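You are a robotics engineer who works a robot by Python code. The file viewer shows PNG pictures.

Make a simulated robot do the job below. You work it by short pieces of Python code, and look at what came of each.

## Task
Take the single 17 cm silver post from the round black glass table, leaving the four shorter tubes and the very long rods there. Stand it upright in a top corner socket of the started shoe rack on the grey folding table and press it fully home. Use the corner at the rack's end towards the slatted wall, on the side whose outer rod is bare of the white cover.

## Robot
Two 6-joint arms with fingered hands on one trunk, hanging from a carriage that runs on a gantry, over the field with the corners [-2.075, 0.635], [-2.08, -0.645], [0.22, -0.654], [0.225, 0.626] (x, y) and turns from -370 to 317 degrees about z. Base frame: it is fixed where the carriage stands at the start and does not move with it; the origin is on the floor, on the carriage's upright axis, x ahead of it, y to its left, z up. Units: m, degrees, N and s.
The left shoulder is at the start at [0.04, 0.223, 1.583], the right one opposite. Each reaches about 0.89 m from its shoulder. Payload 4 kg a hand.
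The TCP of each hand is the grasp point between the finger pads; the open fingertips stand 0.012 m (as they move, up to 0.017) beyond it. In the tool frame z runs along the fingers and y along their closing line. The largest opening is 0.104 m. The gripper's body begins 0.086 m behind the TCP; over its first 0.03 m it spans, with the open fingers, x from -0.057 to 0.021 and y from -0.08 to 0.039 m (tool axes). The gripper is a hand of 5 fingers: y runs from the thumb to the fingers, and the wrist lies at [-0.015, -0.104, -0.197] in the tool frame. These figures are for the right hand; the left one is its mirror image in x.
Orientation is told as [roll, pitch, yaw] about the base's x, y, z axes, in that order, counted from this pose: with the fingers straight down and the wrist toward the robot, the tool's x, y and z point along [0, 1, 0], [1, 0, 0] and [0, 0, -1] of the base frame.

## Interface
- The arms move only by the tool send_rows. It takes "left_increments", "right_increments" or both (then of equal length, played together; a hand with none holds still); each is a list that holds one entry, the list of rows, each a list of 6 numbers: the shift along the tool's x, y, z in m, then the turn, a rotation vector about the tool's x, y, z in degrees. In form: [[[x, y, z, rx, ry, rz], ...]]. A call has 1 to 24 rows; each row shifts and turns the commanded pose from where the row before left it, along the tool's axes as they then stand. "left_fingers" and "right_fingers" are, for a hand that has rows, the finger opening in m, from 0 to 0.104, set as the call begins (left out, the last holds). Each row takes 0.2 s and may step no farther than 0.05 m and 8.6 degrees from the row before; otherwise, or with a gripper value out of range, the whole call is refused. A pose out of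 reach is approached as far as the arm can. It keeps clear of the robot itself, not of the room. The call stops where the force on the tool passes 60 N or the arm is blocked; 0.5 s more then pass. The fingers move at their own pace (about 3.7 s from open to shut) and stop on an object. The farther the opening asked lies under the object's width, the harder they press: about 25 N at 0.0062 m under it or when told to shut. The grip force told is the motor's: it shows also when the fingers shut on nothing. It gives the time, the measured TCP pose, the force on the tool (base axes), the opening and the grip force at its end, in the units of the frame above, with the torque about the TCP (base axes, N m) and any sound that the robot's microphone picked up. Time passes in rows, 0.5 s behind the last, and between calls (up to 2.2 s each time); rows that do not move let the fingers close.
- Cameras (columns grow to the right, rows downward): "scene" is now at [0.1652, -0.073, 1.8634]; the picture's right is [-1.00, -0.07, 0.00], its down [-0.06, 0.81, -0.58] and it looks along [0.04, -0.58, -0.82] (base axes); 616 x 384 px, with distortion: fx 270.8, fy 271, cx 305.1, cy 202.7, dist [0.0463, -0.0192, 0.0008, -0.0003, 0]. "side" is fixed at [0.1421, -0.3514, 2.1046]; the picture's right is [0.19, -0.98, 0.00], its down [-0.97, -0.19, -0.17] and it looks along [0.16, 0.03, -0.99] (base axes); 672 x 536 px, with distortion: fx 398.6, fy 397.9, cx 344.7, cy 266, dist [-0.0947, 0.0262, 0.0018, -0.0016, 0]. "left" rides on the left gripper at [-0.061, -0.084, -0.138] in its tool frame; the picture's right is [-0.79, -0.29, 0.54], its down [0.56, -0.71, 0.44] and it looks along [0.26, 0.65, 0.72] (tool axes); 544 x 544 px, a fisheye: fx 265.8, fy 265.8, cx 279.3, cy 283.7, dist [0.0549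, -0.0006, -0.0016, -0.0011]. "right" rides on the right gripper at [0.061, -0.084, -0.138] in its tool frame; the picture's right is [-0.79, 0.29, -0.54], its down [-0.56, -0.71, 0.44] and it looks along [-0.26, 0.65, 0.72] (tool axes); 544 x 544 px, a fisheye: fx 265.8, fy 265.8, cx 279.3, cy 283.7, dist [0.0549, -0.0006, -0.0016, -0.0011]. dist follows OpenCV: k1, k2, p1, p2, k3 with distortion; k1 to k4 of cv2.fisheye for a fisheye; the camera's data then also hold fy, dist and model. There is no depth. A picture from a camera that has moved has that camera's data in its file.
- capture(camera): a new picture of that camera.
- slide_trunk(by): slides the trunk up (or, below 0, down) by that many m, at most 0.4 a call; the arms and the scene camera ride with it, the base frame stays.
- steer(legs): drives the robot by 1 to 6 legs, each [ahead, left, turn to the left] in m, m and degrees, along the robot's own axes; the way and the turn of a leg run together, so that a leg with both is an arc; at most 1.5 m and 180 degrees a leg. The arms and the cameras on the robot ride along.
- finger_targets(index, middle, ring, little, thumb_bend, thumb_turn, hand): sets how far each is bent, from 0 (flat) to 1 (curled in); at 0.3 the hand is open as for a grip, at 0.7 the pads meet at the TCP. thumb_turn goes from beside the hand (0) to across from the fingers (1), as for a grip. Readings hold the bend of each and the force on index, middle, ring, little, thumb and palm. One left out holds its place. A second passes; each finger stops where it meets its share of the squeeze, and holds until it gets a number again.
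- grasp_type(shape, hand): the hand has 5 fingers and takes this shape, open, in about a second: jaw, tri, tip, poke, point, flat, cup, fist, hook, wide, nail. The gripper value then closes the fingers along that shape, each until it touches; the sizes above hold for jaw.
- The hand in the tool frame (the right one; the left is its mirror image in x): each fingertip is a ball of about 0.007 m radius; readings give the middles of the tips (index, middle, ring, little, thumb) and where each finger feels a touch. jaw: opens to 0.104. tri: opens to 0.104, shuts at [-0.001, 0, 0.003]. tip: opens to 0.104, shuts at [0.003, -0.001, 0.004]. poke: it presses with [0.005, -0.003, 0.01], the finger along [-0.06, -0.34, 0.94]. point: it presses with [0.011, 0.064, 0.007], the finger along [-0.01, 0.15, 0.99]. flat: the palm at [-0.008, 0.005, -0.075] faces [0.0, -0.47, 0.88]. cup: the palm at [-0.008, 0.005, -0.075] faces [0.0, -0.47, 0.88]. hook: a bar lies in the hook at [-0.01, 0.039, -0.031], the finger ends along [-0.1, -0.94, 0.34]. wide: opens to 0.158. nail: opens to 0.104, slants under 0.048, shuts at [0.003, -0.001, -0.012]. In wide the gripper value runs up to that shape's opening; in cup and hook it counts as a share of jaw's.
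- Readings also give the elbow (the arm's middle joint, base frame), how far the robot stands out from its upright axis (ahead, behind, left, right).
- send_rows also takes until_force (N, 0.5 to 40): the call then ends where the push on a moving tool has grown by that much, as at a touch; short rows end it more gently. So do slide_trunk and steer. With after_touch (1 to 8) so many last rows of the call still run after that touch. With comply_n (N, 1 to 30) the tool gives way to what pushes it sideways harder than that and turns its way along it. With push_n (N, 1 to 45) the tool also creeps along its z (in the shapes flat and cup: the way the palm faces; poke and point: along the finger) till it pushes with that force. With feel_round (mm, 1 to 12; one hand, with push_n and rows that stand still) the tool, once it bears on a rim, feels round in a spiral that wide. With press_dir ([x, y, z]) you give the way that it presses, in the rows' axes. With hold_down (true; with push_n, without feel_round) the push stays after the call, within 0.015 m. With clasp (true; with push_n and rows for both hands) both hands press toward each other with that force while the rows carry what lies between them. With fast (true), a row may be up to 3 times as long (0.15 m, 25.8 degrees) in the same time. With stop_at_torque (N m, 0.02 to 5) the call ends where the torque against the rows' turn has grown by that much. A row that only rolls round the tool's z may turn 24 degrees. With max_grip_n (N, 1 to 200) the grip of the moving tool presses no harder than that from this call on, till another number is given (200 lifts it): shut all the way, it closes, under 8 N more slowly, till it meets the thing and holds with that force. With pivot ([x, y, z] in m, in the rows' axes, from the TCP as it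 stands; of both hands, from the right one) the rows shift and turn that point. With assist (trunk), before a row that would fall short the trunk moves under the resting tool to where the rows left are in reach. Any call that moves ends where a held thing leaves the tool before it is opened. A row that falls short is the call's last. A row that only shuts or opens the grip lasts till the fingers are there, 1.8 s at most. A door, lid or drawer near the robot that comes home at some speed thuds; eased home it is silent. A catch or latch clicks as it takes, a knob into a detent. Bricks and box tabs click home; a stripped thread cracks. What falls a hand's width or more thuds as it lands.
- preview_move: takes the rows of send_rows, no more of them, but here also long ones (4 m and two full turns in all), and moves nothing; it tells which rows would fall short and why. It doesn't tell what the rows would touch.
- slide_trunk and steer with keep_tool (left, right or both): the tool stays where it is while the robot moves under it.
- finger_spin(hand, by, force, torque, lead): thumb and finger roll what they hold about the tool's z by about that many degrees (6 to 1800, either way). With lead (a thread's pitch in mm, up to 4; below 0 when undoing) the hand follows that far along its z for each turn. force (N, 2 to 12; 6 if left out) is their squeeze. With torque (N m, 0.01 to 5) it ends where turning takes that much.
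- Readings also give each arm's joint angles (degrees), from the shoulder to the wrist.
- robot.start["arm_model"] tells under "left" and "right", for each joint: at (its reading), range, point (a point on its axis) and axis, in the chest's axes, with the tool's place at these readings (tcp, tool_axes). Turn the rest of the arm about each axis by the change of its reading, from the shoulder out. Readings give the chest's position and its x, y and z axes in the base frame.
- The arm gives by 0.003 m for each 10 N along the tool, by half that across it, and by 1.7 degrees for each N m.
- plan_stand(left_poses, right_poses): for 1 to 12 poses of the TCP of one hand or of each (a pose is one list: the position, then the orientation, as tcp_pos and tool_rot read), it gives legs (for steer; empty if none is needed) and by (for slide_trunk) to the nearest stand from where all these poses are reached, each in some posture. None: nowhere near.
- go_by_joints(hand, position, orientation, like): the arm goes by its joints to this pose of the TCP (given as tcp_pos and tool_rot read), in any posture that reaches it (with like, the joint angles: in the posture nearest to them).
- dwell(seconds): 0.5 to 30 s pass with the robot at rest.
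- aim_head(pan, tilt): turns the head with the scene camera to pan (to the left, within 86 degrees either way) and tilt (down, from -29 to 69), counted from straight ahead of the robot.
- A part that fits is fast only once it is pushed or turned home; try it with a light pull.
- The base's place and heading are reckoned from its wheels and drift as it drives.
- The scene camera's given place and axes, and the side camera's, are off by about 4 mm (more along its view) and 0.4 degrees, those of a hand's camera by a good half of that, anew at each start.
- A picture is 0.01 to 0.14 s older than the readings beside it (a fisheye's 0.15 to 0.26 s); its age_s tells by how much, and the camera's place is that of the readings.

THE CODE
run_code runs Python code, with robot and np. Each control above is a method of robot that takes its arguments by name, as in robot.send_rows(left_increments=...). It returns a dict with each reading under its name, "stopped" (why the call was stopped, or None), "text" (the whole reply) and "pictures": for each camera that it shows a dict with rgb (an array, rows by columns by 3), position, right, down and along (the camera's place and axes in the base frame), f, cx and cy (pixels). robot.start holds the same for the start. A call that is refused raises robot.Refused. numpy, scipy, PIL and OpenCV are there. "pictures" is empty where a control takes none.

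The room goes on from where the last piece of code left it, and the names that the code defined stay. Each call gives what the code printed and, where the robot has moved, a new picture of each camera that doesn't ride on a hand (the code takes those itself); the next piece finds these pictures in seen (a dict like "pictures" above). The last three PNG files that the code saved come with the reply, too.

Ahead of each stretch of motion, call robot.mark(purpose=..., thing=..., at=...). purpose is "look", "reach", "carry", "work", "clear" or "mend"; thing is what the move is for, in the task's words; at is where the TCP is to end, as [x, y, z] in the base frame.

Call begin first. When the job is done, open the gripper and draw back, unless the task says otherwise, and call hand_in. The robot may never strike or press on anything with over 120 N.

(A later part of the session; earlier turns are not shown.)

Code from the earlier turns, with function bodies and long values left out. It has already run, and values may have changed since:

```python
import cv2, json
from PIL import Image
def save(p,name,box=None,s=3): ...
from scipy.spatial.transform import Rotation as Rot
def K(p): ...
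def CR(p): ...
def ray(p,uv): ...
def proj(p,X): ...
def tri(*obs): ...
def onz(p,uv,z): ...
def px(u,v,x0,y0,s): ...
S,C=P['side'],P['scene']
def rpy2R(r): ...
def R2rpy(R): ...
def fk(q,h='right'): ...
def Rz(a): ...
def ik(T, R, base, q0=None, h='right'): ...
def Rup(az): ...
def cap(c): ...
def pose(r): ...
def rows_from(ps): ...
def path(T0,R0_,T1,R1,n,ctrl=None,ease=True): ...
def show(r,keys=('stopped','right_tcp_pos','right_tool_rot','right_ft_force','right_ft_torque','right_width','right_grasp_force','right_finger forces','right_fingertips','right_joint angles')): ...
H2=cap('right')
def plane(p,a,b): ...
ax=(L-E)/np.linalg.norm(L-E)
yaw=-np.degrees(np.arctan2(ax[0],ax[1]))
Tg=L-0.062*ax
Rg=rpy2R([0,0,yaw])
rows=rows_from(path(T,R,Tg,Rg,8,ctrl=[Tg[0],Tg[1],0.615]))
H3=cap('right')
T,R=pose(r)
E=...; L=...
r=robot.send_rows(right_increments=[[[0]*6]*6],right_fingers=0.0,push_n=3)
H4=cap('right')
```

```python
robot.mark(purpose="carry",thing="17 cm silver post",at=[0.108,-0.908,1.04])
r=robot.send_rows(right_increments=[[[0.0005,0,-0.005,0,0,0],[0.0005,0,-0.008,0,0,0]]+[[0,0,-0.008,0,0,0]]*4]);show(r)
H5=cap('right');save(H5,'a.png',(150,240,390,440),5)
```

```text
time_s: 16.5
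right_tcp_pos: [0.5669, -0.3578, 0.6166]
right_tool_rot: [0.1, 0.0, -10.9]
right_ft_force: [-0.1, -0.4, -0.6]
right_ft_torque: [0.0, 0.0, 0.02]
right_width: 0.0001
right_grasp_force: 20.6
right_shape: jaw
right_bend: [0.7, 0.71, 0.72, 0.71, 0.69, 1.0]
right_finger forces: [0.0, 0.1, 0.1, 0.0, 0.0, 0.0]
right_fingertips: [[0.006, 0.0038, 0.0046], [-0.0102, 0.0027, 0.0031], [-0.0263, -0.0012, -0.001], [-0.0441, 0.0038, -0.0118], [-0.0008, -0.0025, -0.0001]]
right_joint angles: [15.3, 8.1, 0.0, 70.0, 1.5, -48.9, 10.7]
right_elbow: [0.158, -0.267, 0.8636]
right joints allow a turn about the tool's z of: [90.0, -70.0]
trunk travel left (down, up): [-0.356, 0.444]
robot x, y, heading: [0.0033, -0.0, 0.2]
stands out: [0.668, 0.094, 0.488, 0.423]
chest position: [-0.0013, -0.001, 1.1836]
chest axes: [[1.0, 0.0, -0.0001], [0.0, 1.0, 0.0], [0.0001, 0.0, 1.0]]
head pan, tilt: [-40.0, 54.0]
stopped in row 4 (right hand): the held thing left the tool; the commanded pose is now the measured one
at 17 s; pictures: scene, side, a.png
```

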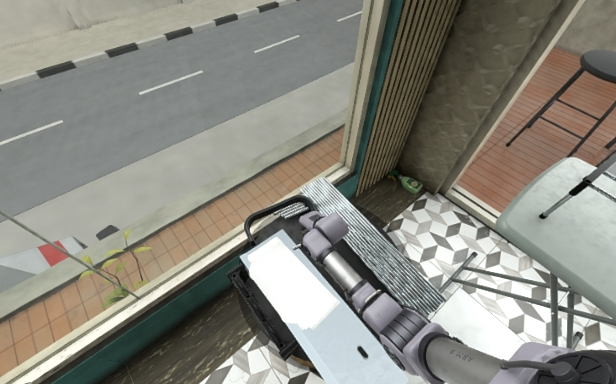

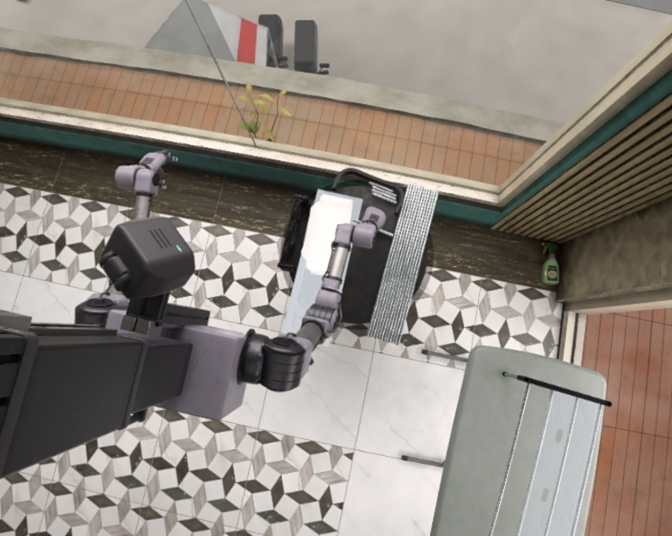

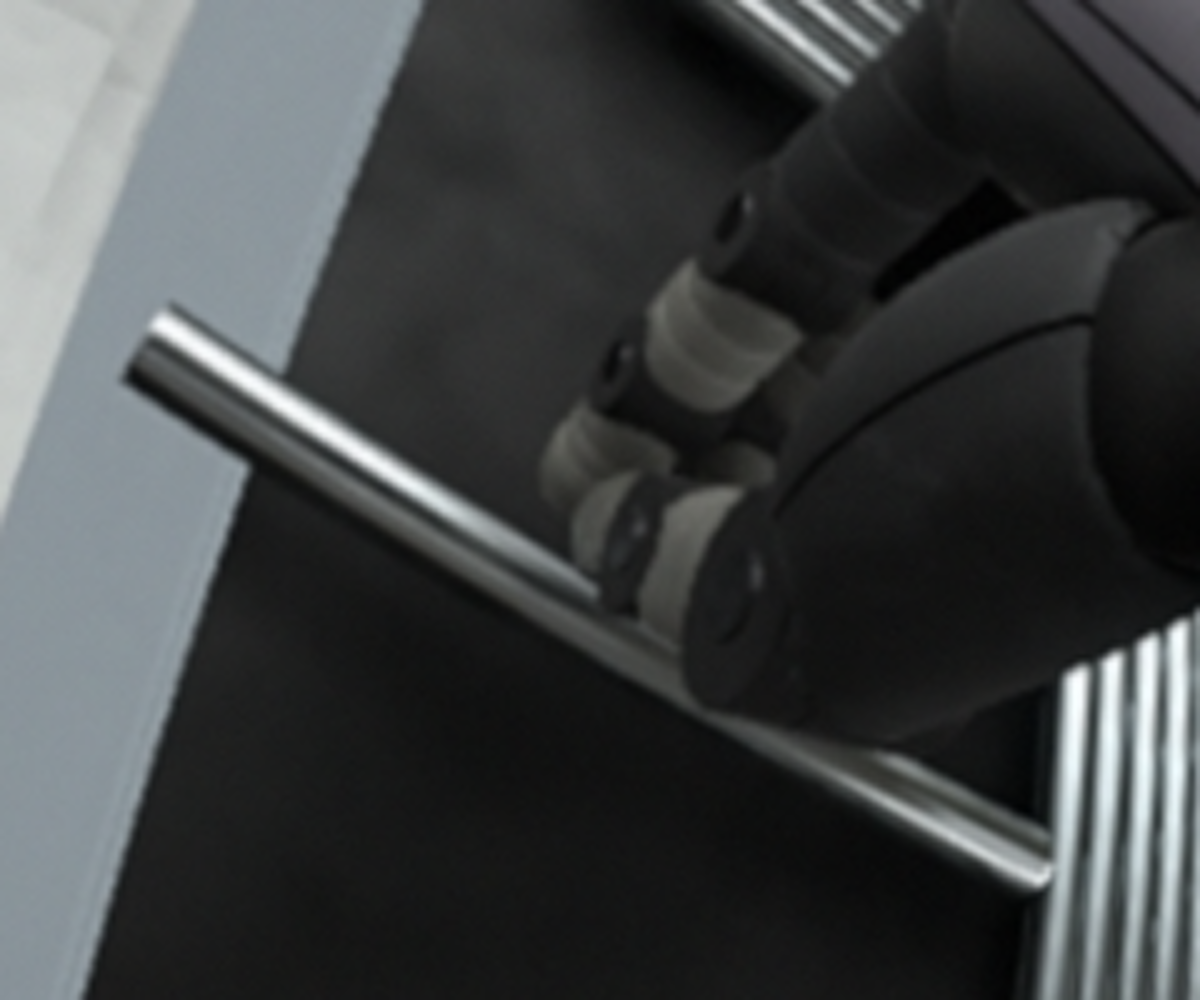

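```python
T,R=pose(r)
L=onz(H5,px(146,341,150,240,5),0.5885);E=onz(H5,px(1050,858,150,240,5),0.5875)
print(L,E,np.linalg.norm(L-E),R.T@(L-T),R.T@(E-T))
robot.mark(purpose="mend",thing="17 cm silver post",at=[0.563,-0.369,0.58])
r=robot.grasp_type(shape="nail",hand="right");show(r)
H6=cap('right');save(H6,'a.png',None,2)
```

```text
[ 0.5746 -0.2969  0.5885] [ 0.5419 -0.4737  0.5875] 0.1797863029102443 [ 0.0612 -0.004   0.0282] [-0.1186 -0.0026  0.0289]
time_s: 17.4
right_tcp_pos: [0.5672, -0.3581, 0.6168]
right_tool_rot: [0.1, 0.0, -10.9]
right_ft_force: [0.4, -1.3, -0.4]
right_ft_torque: [0.01, 0.0, -0.01]
right_width: 0.0957
right_grasp_force: 0.1
right_shape: nail
right_bend: [0.33, 0.92, 0.93, 0.94, 0.3, 0.99]
right_finger forces: [0.0, 0.0, 0.0, 0.0, 0.0, 0.0]
right_fingertips: [[0.0106, 0.0552, 0.0041], [-0.0101, -0.0028, -0.0452], [-0.0254, -0.0099, -0.0523], [-0.0416, -0.0107, -0.0585], [-0.0004, -0.0554, 0.0012]]
right_joint angles: [15.3, 8.1, 0.0, 70.0, 1.5, -48.9, 10.6]
right_elbow: [0.1599, -0.2731, 0.8629]
trunk travel left (down, up): [-0.356, 0.444]
robot x, y, heading: [0.0033, -0.0, 0.2]
stands out: [0.668, 0.094, 0.487, 0.423]
chest position: [-0.0012, -0.001, 1.1836]
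chest axes: [[1.0, 0.0, 0.0], [0.0, 1.0, 0.0], [0.0, 0.0, 1.0]]
head pan, tilt: [-40.0, 54.0]
at 18 s; pictures: scene, side, a.png
```

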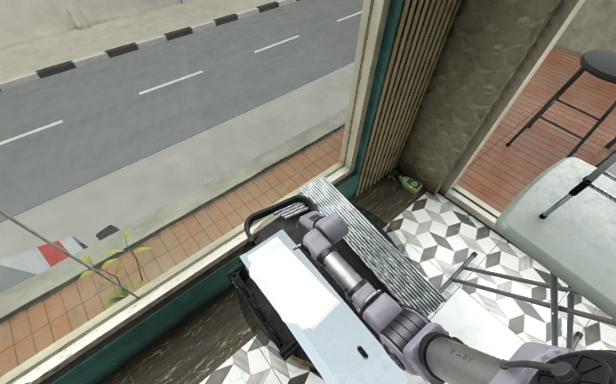

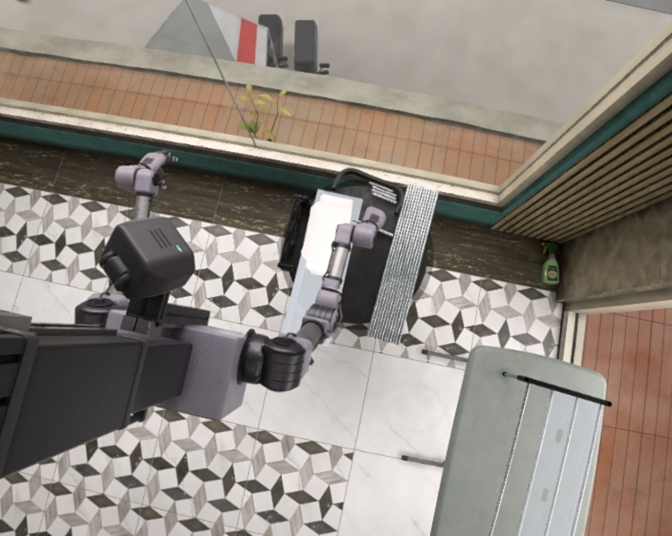

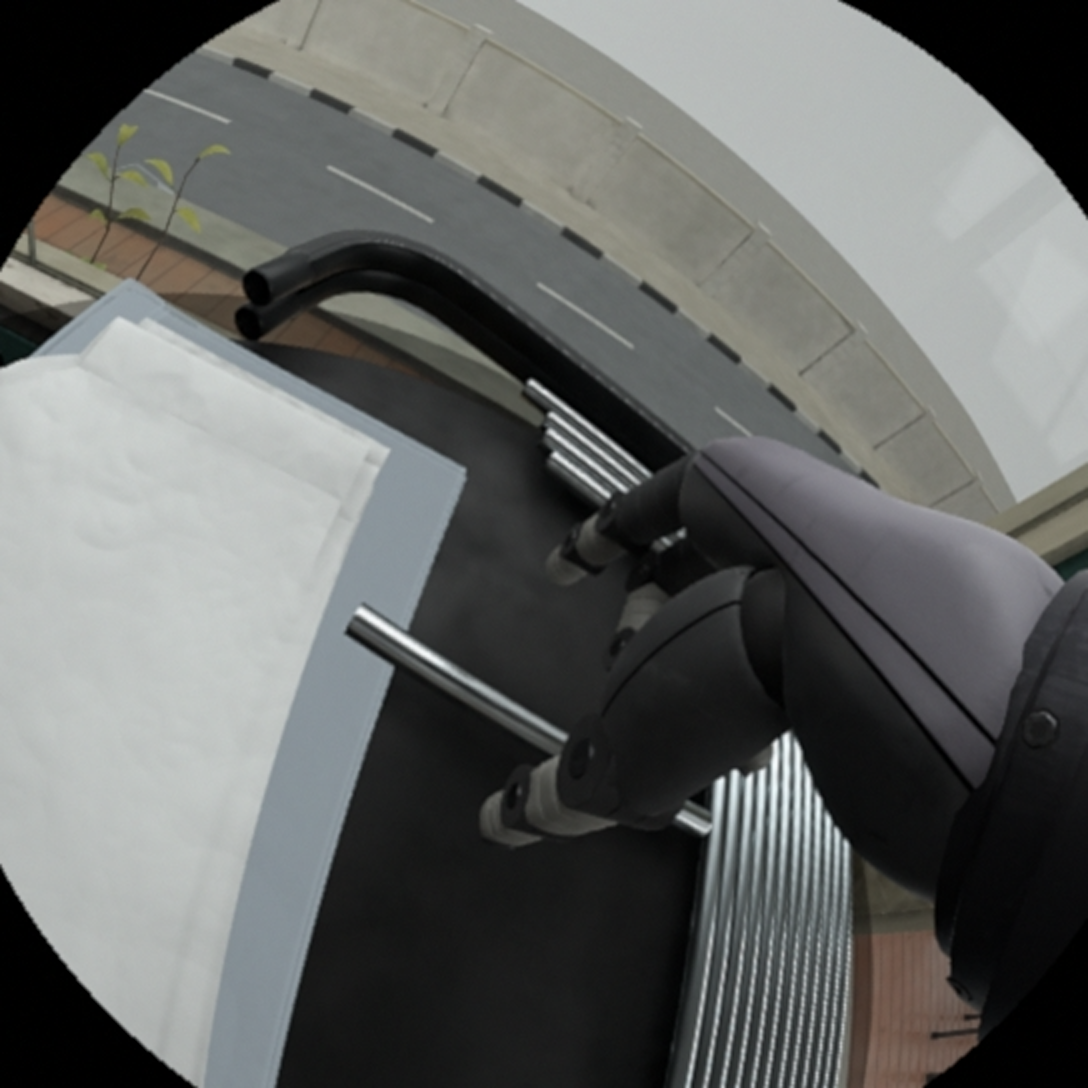

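```python
def crop(p,c,w=30,s=8,g=1.0):
    x0,y0=int(round(c[0]))-w,int(round(c[1]))-w
    im=p['rgb'][y0:y0+2*w,x0:x0+2*w].astype(np.float32)/255
    im=cv2.resize(im,None,fx=s,fy=s,interpolation=cv2.INTER_CUBIC).clip(0,1)**g
    return (im*255).astype(np.uint8),(x0,y0)
ims=[]
for p in (H2,H3,H4,H5):
    im,o=crop(p,proj(p,[0.545,-0.466,0.587])[0],25,12,0.55);ims.append(im);print(o)
Image.fromarray(np.vstack([np.hstack(ims[:2]),np.hstack(ims[2:])])).save('a.png')
ims=[crop(p,(385,225),25,12)[0] for p in (S,seen['side'])]
Image.fromarray(np.hstack(ims)).save('b.png')
```

```text
(321, 399)
(350, 377)
(350, 377)
(329, 382)
at 18 s; pictures: a.png, b.png
```

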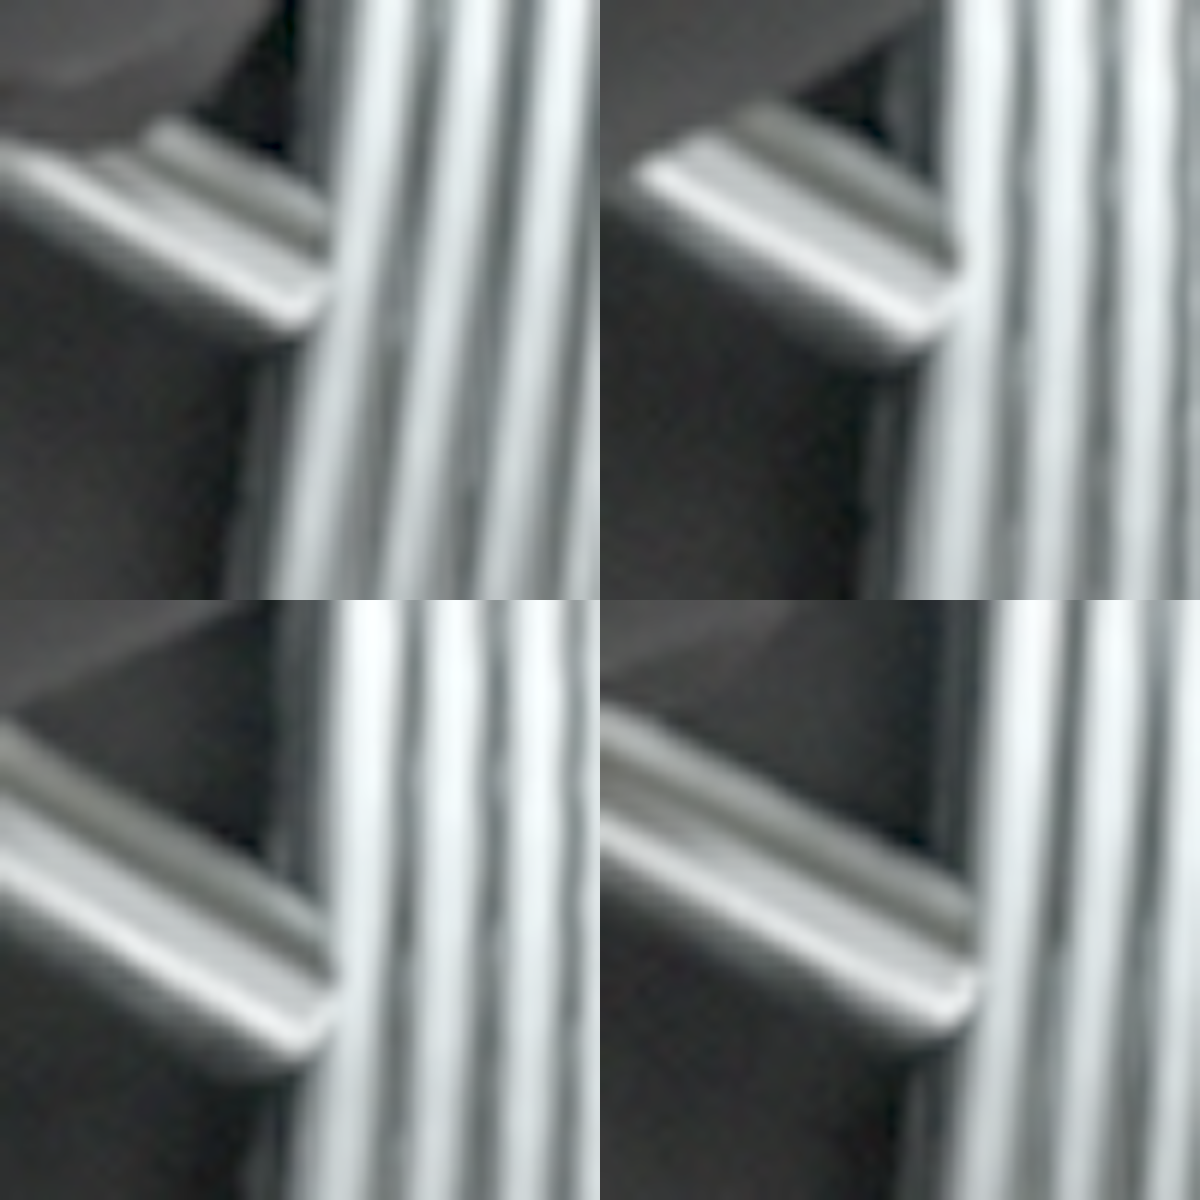

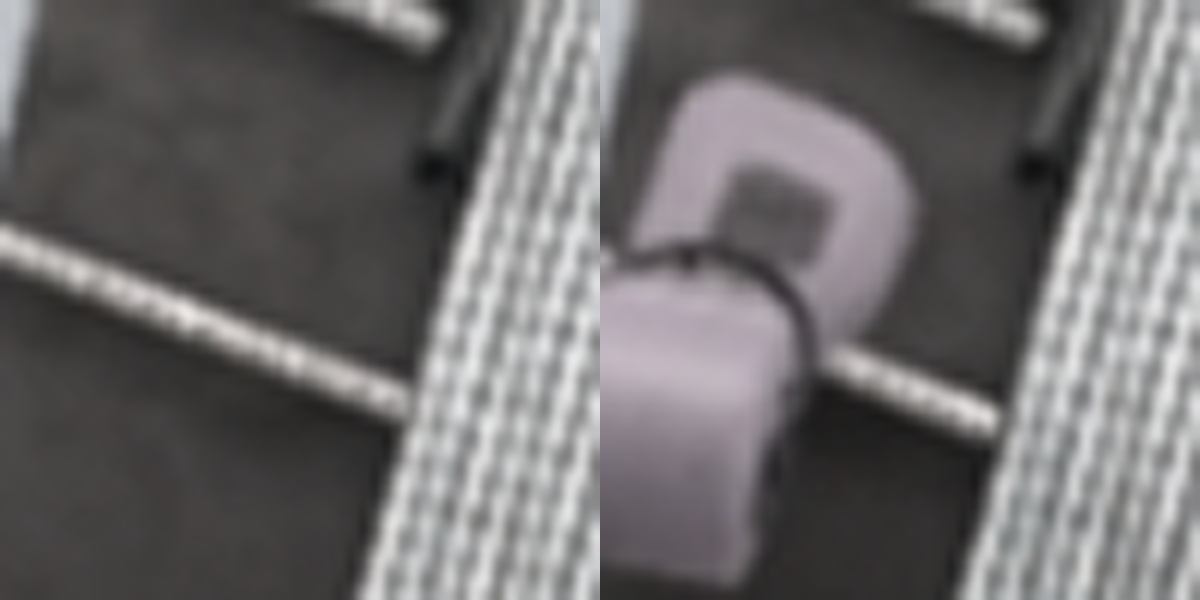

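```python
T,R=pose(r)
L=onz(H5,px(146,341,150,240,5),0.5875);E=onz(H5,px(950-600,972-600,329,382,12),0.5865);print(L,E,np.linalg.norm(L-E))
ax=(L-E)/np.linalg.norm(L-E);yaw=-np.degrees(np.arctan2(ax[0],ax[1]));print(yaw)
G=L-0.072*ax;Rg=rpy2R([0,0,yaw]);Tg=G-Rg@[0.003,-0.001,0];Tg[2]=0.604;print(G,Tg)
rows=rows_from(path(T,R,Tg,Rg,11))
r=robot.send_rows(right_increments=[rows],right_fingers=0.024);show(r)
H7=cap('right');save(H7,'a.png',(150,240,390,440),5)
```

```text
[ 0.5751 -0.297   0.5875] [ 0.5406 -0.4723  0.5865] 0.17863876705927795
-11.12478545196013
[ 0.5612 -0.3677  0.5871] [ 0.5616 -0.3708  0.604 ]
time_s: 21.8
right_tcp_pos: [0.5608, -0.3697, 0.6057]
right_tool_rot: [0.1, 0.0, -10.9]
right_ft_force: [0.4, 0.1, 0.2]
right_ft_torque: [0.03, 0.02, 0.04]
right_width: 0.0249
right_grasp_force: 0.1
right_shape: nail
right_bend: [0.71, 0.93, 0.95, 0.96, 0.5, 1.0]
right_finger forces: [0.1, 0.1, 0.1, 0.1, 0.0, 0.0]
right_fingertips: [[0.0081, 0.0184, -0.0113], [-0.0098, -0.0027, -0.0469], [-0.0256, -0.0079, -0.0549], [-0.0424, -0.01, -0.0619], [0.0013, -0.0198, -0.0133]]
right_joint angles: [15.0, 9.5, 0.0, 67.7, 3.4, -46.3, 9.9]
right_elbow: [0.1567, -0.2784, 0.8619]
right joints allow a turn about the tool's z of: [90.0, -70.0]
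trunk travel left (down, up): [-0.356, 0.444]
robot x, y, heading: [0.0033, -0.0, 0.2]
stands out: [0.668, 0.094, 0.487, 0.436]
chest position: [-0.0012, -0.001, 1.1836]
chest axes: [[1.0, 0.0, 0.0], [0.0, 1.0, 0.0], [0.0, 0.0, 1.0]]
head pan, tilt: [-40.0, 54.0]
at 22 s; pictures: scene, side, a.png
```

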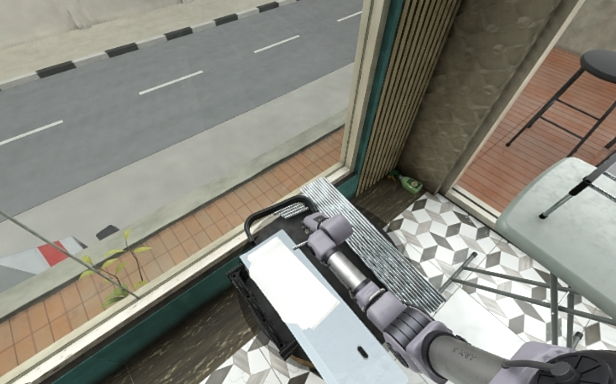

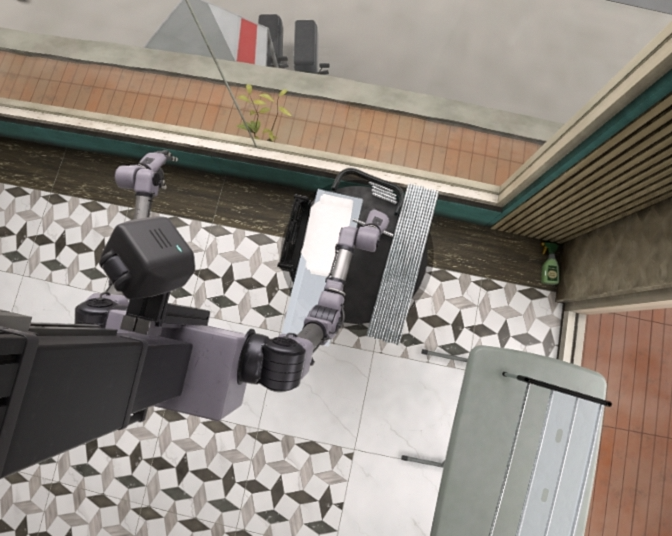

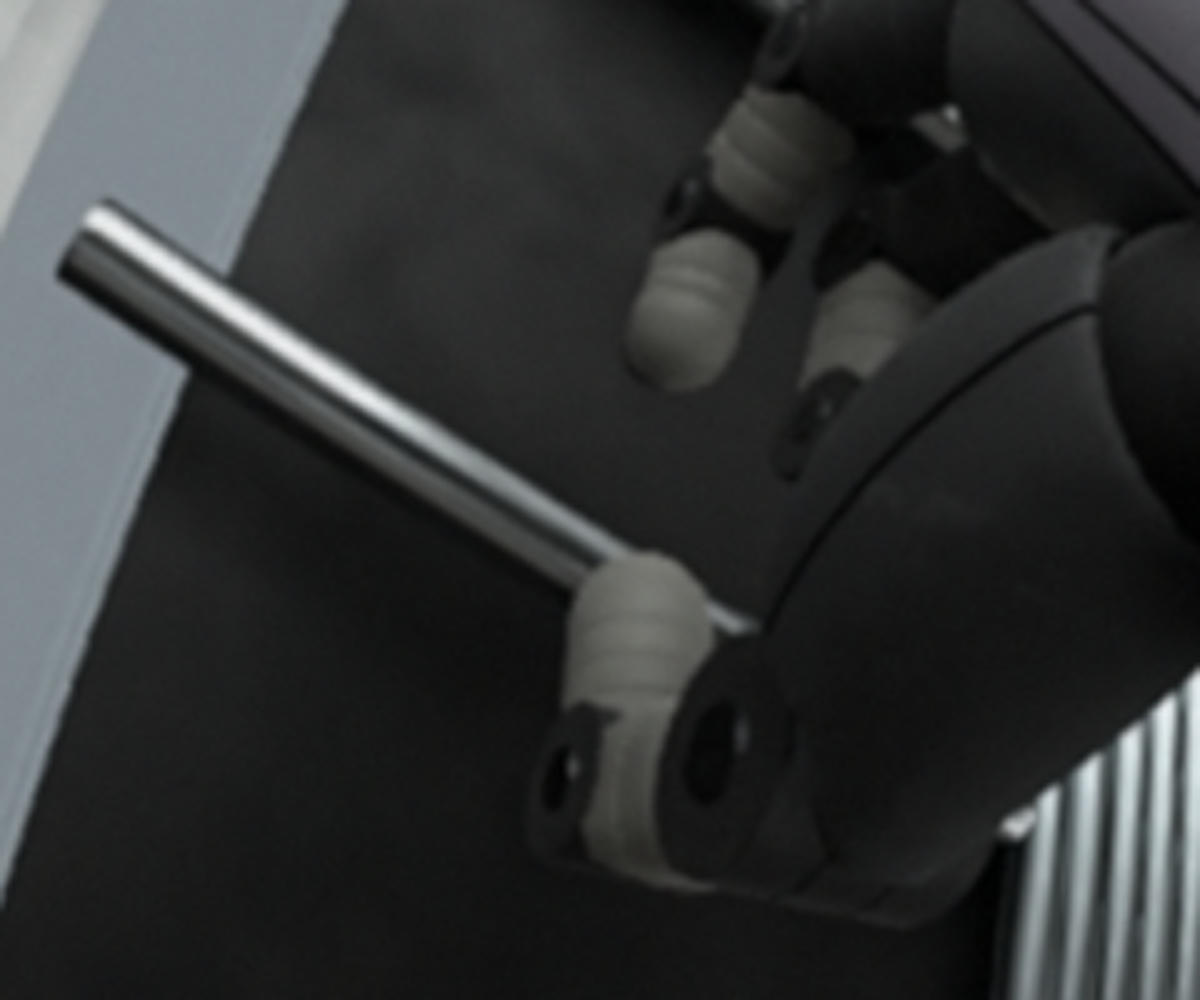

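```python
T,R=pose(r)
Tg2=Tg.copy();Tg2[2]=0.573;Rg2=Rg@Rot.from_euler('x',-2,degrees=True).as_matrix()
rows=rows_from(path(T,R,Tg2,Rg2,9))
r=robot.send_rows(right_increments=[rows],until_force=3);show(r)
H8=cap('right');save(H8,'a.png',(150,220,410,440),5)
```

```text
time_s: 24.4
right_tcp_pos: [0.5633, -0.3715, 0.5751]
right_tool_rot: [-0.3, -1.8, -11.4]
right_ft_force: [1.0, -0.4, 1.1]
right_ft_torque: [0.0, -0.01, -0.02]
right_width: 0.0249
right_grasp_force: 0.0
right_shape: nail
right_bend: [0.71, 0.93, 0.95, 0.96, 0.5, 1.0]
right_finger forces: [0.0, 0.0, 0.0, 0.0, 0.9, 0.0]
right_fingertips: [[0.0081, 0.0184, -0.0113], [-0.0098, -0.0027, -0.0469], [-0.0256, -0.0079, -0.0549], [-0.0424, -0.01, -0.0619], [0.0013, -0.0198, -0.0133]]
right_touch: [-, -, -, -, [0.0039, -0.016, -0.005]]
right_joint angles: [16.0, 8.6, 0.0, 59.7, 0.9, -37.7, 11.2]
right_elbow: [0.1637, -0.273, 0.8655]
right joints allow a turn about the tool's z of: [80.0, -60.0]
trunk travel left (down, up): [-0.356, 0.444]
robot x, y, heading: [0.0033, -0.0, 0.2]
stands out: [0.668, 0.094, 0.487, 0.436]
chest position: [-0.0011, -0.001, 1.1836]
chest axes: [[1.0, 0.0, 0.0001], [0.0, 1.0, 0.0], [-0.0001, 0.0, 1.0]]
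head pan, tilt: [-40.0, 54.0]
stopped in row 9 (right hand): the force on the tool changed by as much as was asked; the commanded pose now lies on the row's line, as far along as the tool got
at 24 s; pictures: scene, side, a.png
```

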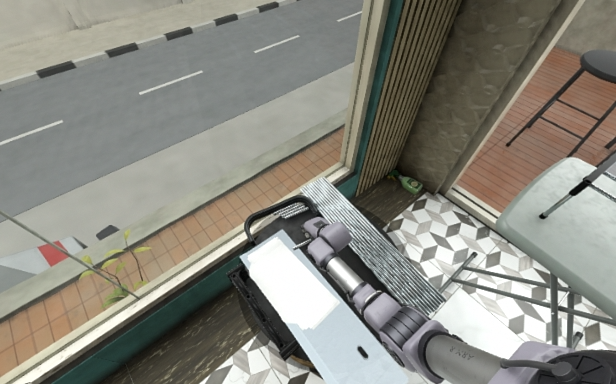

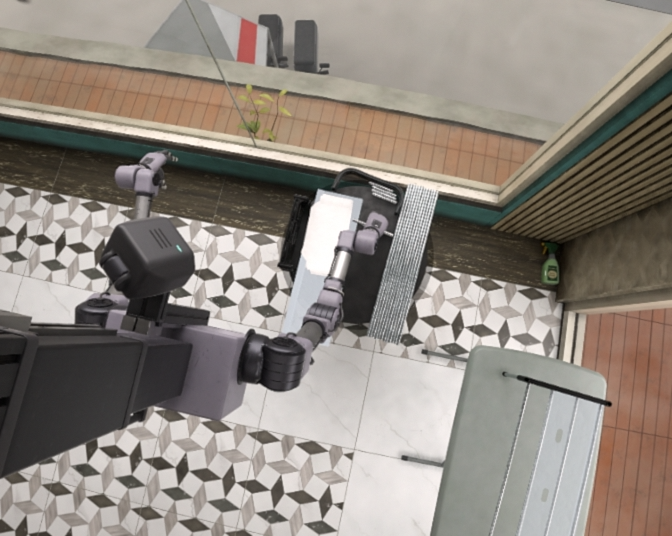

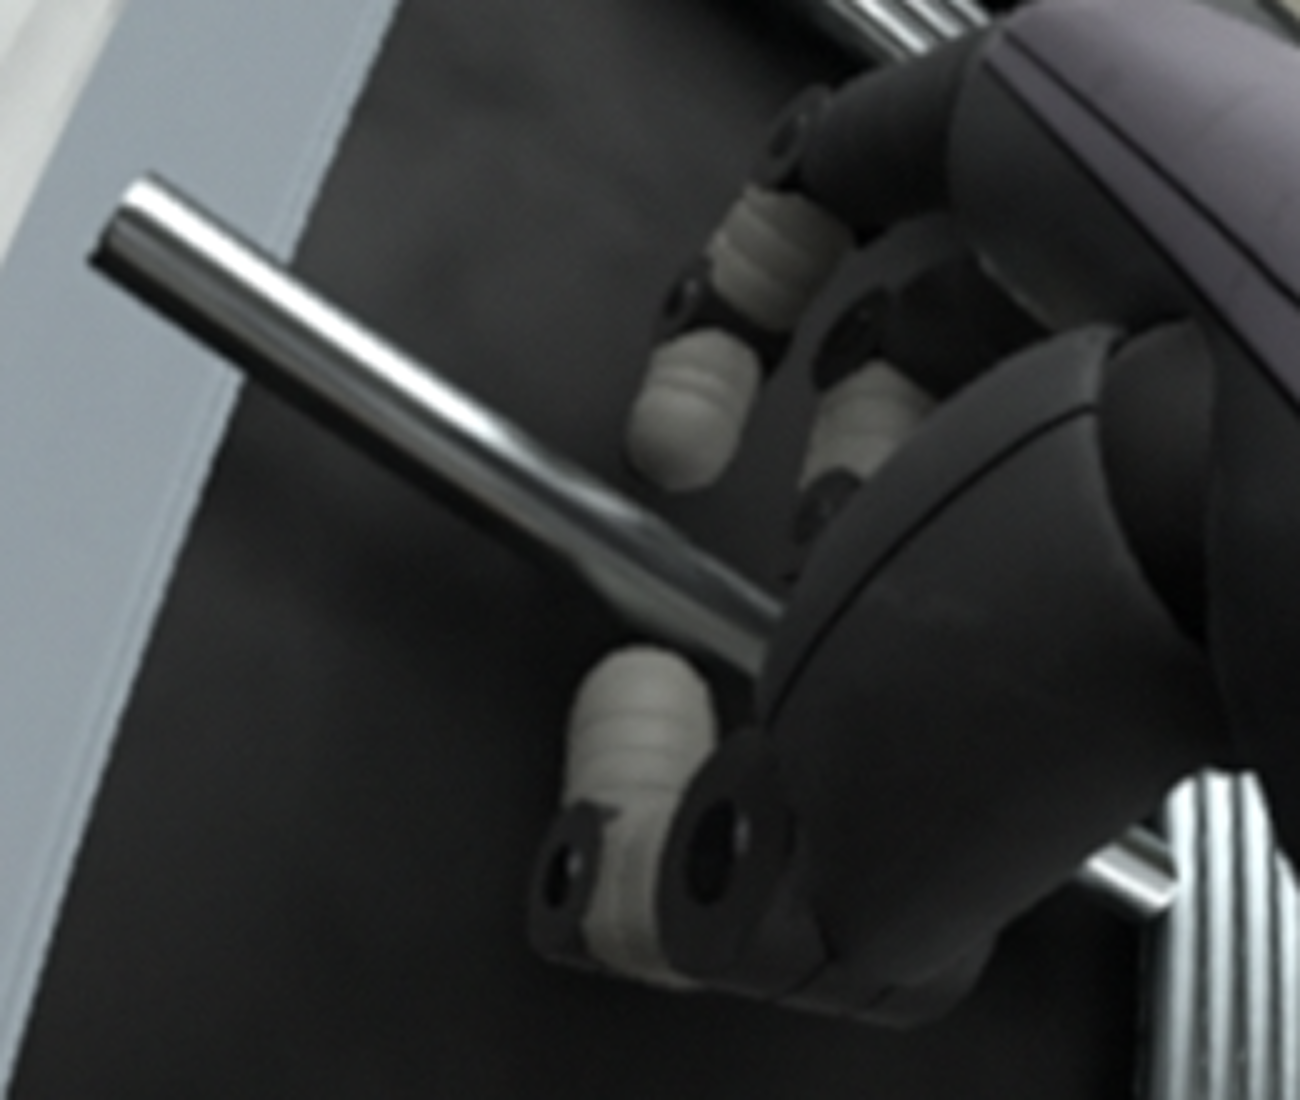

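```python
r=robot.send_rows(right_increments=[[[0]*6]*2],push_n=3)
print(r['right_tcp_pos'],r['right_finger forces'],r.get('right_touch'))
r=robot.send_rows(right_increments=[[[0]*6]*6],right_fingers=0.0,push_n=3,max_grip_n=6);show(r)
H9=cap('right');save(H9,'a.png',(150,220,410,440),5)
```

```text
[0.5628, -0.3714, 0.5753] [0.1, 0.0, 0.0, 0.1, 2.4, 0.0] [None, None, None, None, [0.0044, -0.0149, -0.0049]]
time_s: 27.3
right_tcp_pos: [0.5607, -0.3723, 0.5742]
right_tool_rot: [-0.3, -1.9, -11.4]
right_ft_force: [-0.9, 0.3, 3.5]
right_mean force: [-0.66, -0.02, 2.86]
right_ft_torque: [0.01, 0.0, -0.02]
right_width: 0.0086
right_grasp_force: 6.1
right_shape: nail
right_bend: [0.75, 1.0, 1.0, 1.0, 0.5, 1.0]
right_finger forces: [5.6, 0.1, 0.0, 0.0, 7.5, 0.1]
right_fingertips: [[0.0076, 0.0096, -0.0122], [-0.0101, -0.0023, -0.0585], [-0.0268, -0.0042, -0.0659], [-0.0429, -0.0088, -0.0697], [-0.0002, -0.0129, -0.014]]
right_touch: [[0.0052, 0.0031, -0.0107], -, -, -, [0.0016, -0.0092, -0.0105]]
right_joint angles: [15.9, 8.6, 0.0, 59.7, 0.9, -37.5, 11.2]
right_elbow: [0.1633, -0.2719, 0.8658]
right joints allow a turn about the tool's z of: [80.0, -60.0]
trunk travel left (down, up): [-0.356, 0.444]
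robot x, y, heading: [0.0033, -0.0, 0.2]
stands out: [0.668, 0.094, 0.487, 0.436]
chest position: [-0.0012, -0.0011, 1.1836]
chest axes: [[1.0, 0.0, 0.0], [0.0, 1.0, -0.0001], [0.0, 0.0001, 1.0]]
head pan, tilt: [-40.0, 54.0]
at 27 s; pictures: scene, side, a.png
```

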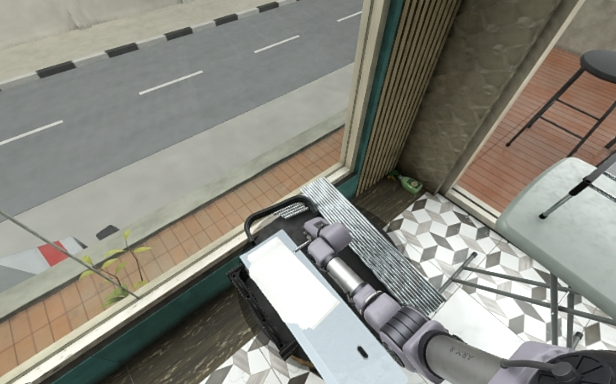

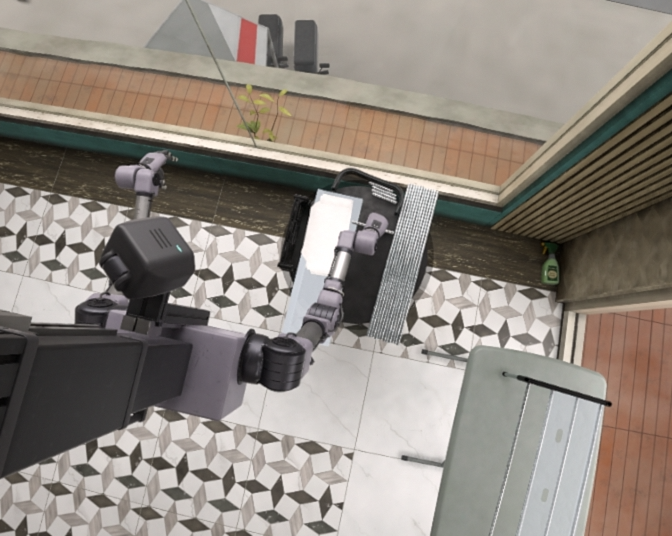

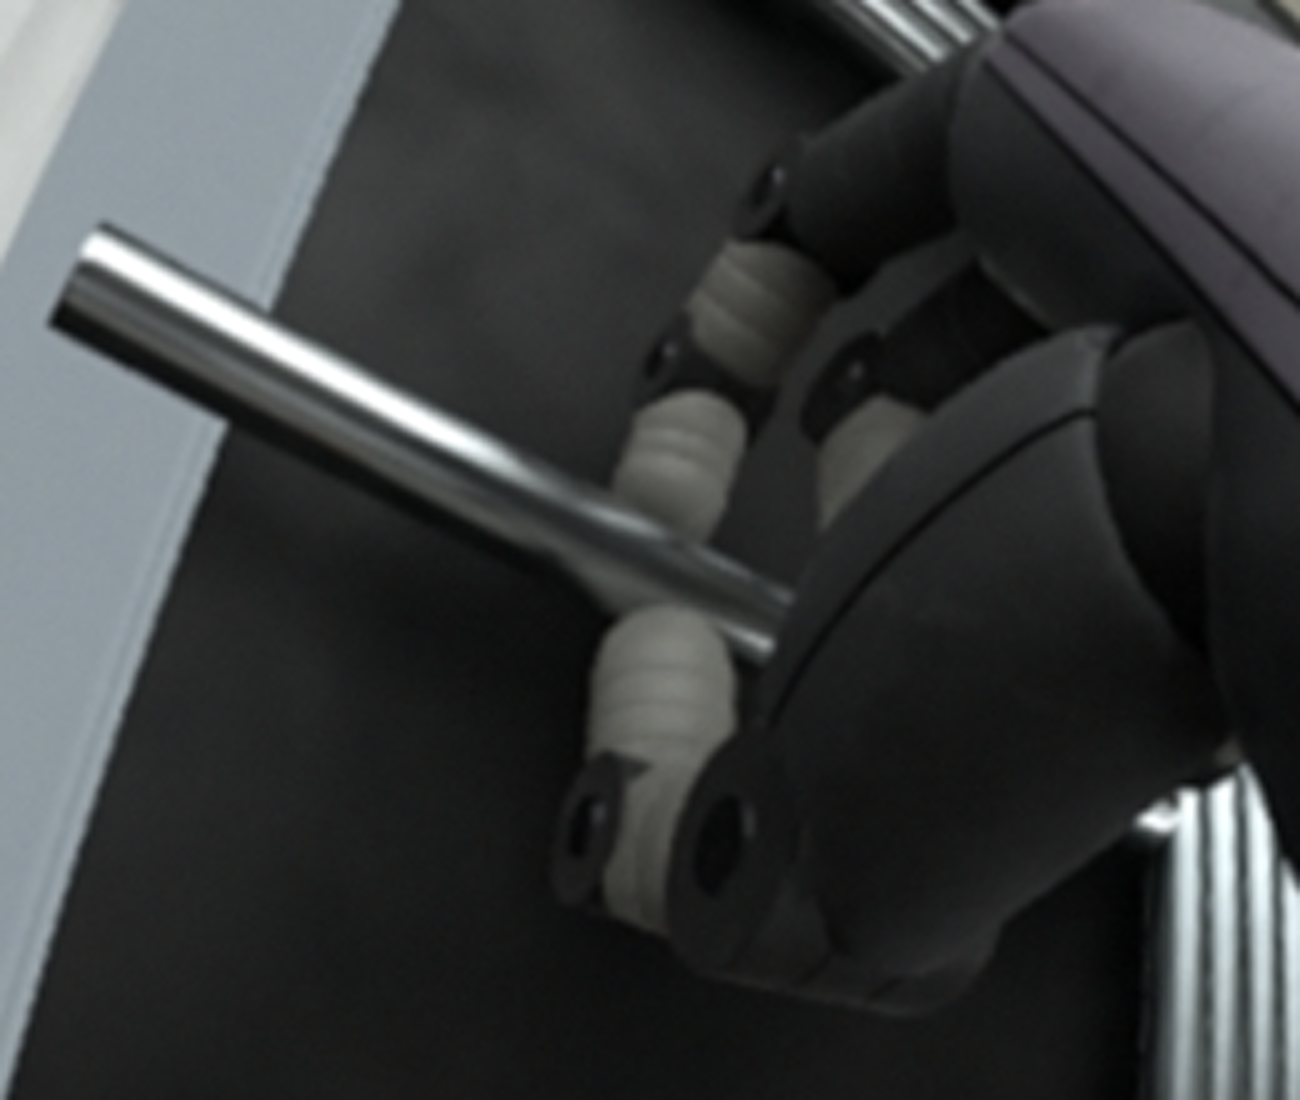

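```python
robot.mark(purpose="carry",thing="17 cm silver post",at=[0.108,-0.908,1.03])
r=robot.send_rows(right_increments=[[[0.0005,0,-0.005,0,0,0],[0.0005,0,-0.008,0,0,0]]+[[0,0,-0.008,0,0,0]]*4]);show(r)
H10=cap('right');save(H10,'a.png',(130,220,410,440),4)
C10=cap('scene');S10=cap('side')
save(C10,'b.png',(275,195,375,295),8);save(S10,'c.png',(330,190,410,270),10)
```

```text
time_s: 28.8
right_tcp_pos: [0.5599, -0.3701, 0.6127]
right_tool_rot: [-0.3, -1.8, -11.4]
right_ft_force: [0.1, -0.4, -0.2]
right_ft_torque: [-0.01, 0.0, 0.03]
right_width: 0.0003
right_grasp_force: 1.1
right_shape: nail
right_bend: [0.76, 0.93, 0.96, 0.96, 0.55, 1.0]
right_finger forces: [0.1, 0.1, 0.0, 0.0, 0.0, 0.0]
right_fingertips: [[0.0065, 0.0028, -0.0125], [-0.0102, -0.0035, -0.0485], [-0.0253, -0.007, -0.0567], [-0.0417, -0.0093, -0.0624], [-0.0001, -0.0083, -0.0134]]
right_joint angles: [13.4, 9.3, 0.0, 70.4, 1.4, -45.8, 11.5]
right_elbow: [0.1479, -0.277, 0.8602]
right joints allow a turn about the tool's z of: [90.0, -80.0]
trunk travel left (down, up): [-0.356, 0.444]
robot x, y, heading: [0.0033, -0.0, 0.2]
stands out: [0.668, 0.094, 0.488, 0.435]
chest position: [-0.0011, -0.001, 1.1836]
chest axes: [[1.0, 0.0, 0.0], [0.0, 1.0, 0.0001], [0.0, -0.0001, 1.0]]
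head pan, tilt: [-40.0, 54.0]
stopped in row 6 (right hand): the held thing left the tool; the commanded pose is now the measured one
at 29 s; pictures: scene, side, a.png, b.png, c.png
```

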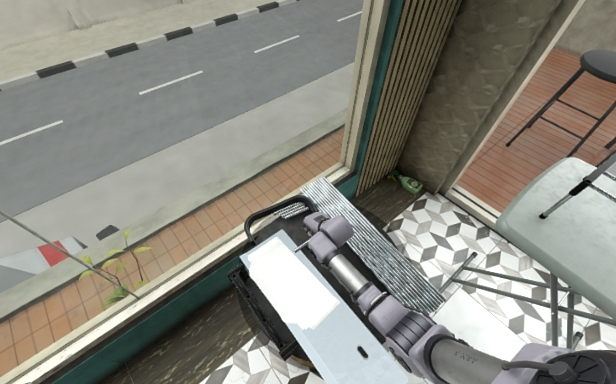

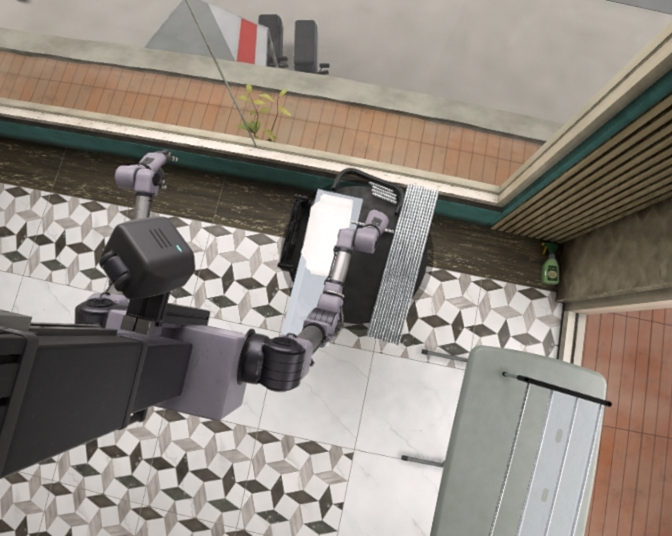

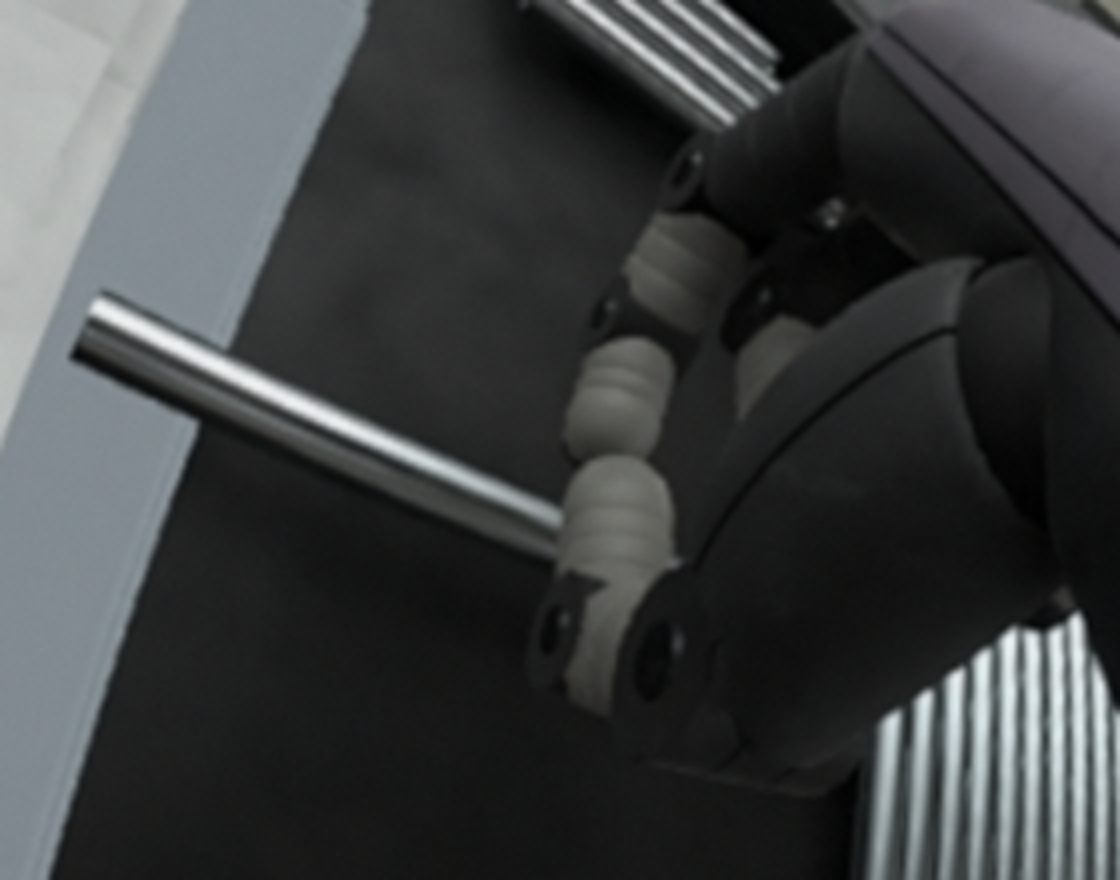

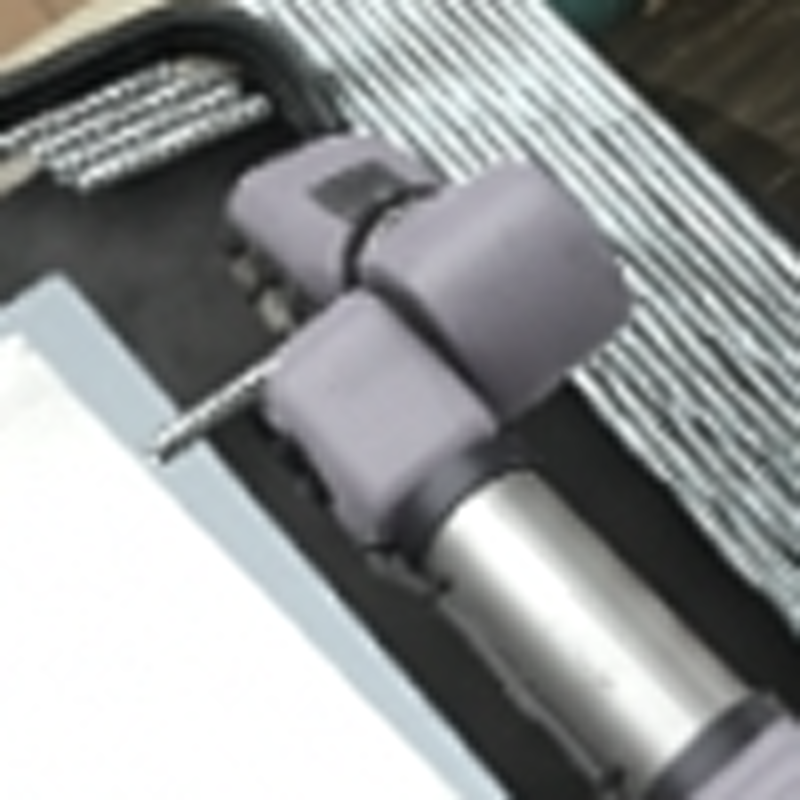

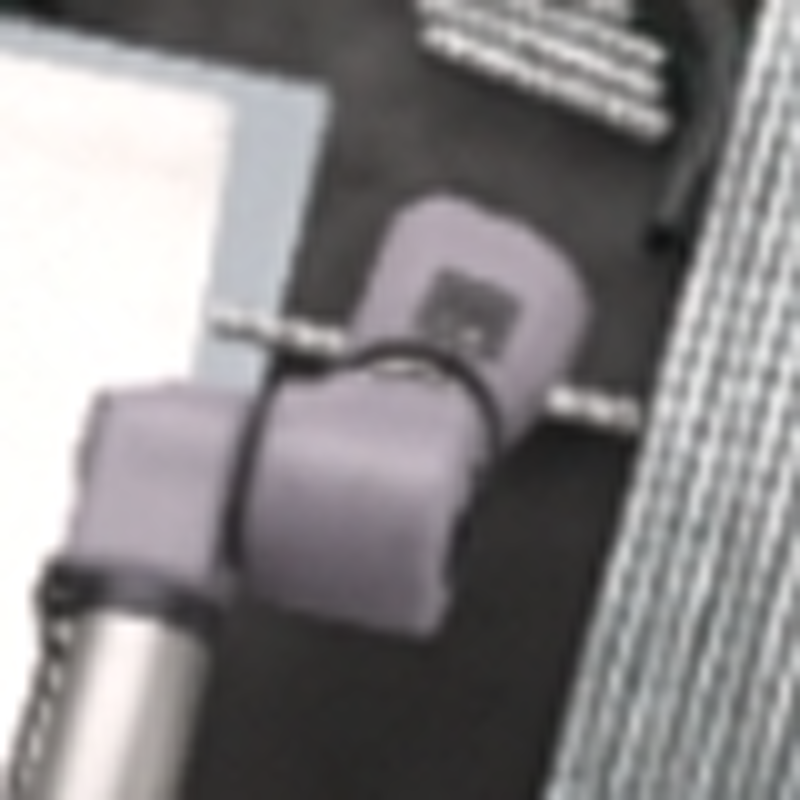

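```python
T,R=pose(r)
print(tri((H5,px(146,341,150,240,5)),(H7,px(81,238,150,240,5)),(H8,px(118,217,150,220,5))))
# range from apparent width
def rng(p,a,b,D=0.012):
    o,d1=ray(p,a);_,d2=ray(p,b);an=np.arccos(d1@d2);m=(d1+d2)/np.linalg.norm(d1+d2)
    return o+m*D/2/np.sin(an/2)
print(rng(H8,px(149,169,150,220,5),px(86,264,150,220,5)),rng(H9,px(102,222,150,220,5),px(47,324,150,220,5)))
L=onz(H10,px(87,325,130,220,4),0.587);M=onz(H10,px(556,536,130,220,4),0.5863)
ax=(L-M)/np.linalg.norm(L-M);yaw=-np.degrees(np.arctan2(ax[0],ax[1]));print(L,M,yaw)
a=onz(S10,px(213,320,330,190,10),0.587);b=onz(S10,px(637,416,330,190,10),0.586);print(a,b,np.linalg.norm(a-b),np.degrees(np.arctan2((a-b)[0],(a-b)[1])))
a=onz(S,px(417,341,270,150,5),0.587);b=onz(S,px(620,417,270,150,5),0.586);print(a,b,np.linalg.norm(a-b),np.degrees(np.arctan2((a-b)[0],(a-b)[1])))
save(H10,'a.png',(130,170,270,310),8)
```

```text
(array([ 0.5751, -0.2963,  0.5849]), [np.float64(0.001436144171189226), np.float64(0.001135658643820034), np.float64(0.0003483963321863736)])
[ 0.5703 -0.2958  0.5915] [ 0.5633 -0.2936  0.5887]
[ 0.564  -0.2912  0.587 ] [ 0.5606 -0.3827  0.5863] -2.112737042274817
[ 0.575  -0.2918  0.587 ] [ 0.569  -0.4628  0.586 ] 0.17119488103123842 2.0054652087082454
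[ 0.5918 -0.2972  0.587 ] [ 0.5619 -0.4655  0.586 ] 0.17090194878678344 10.072886701226487
at 29 s; pictures: a.png
```

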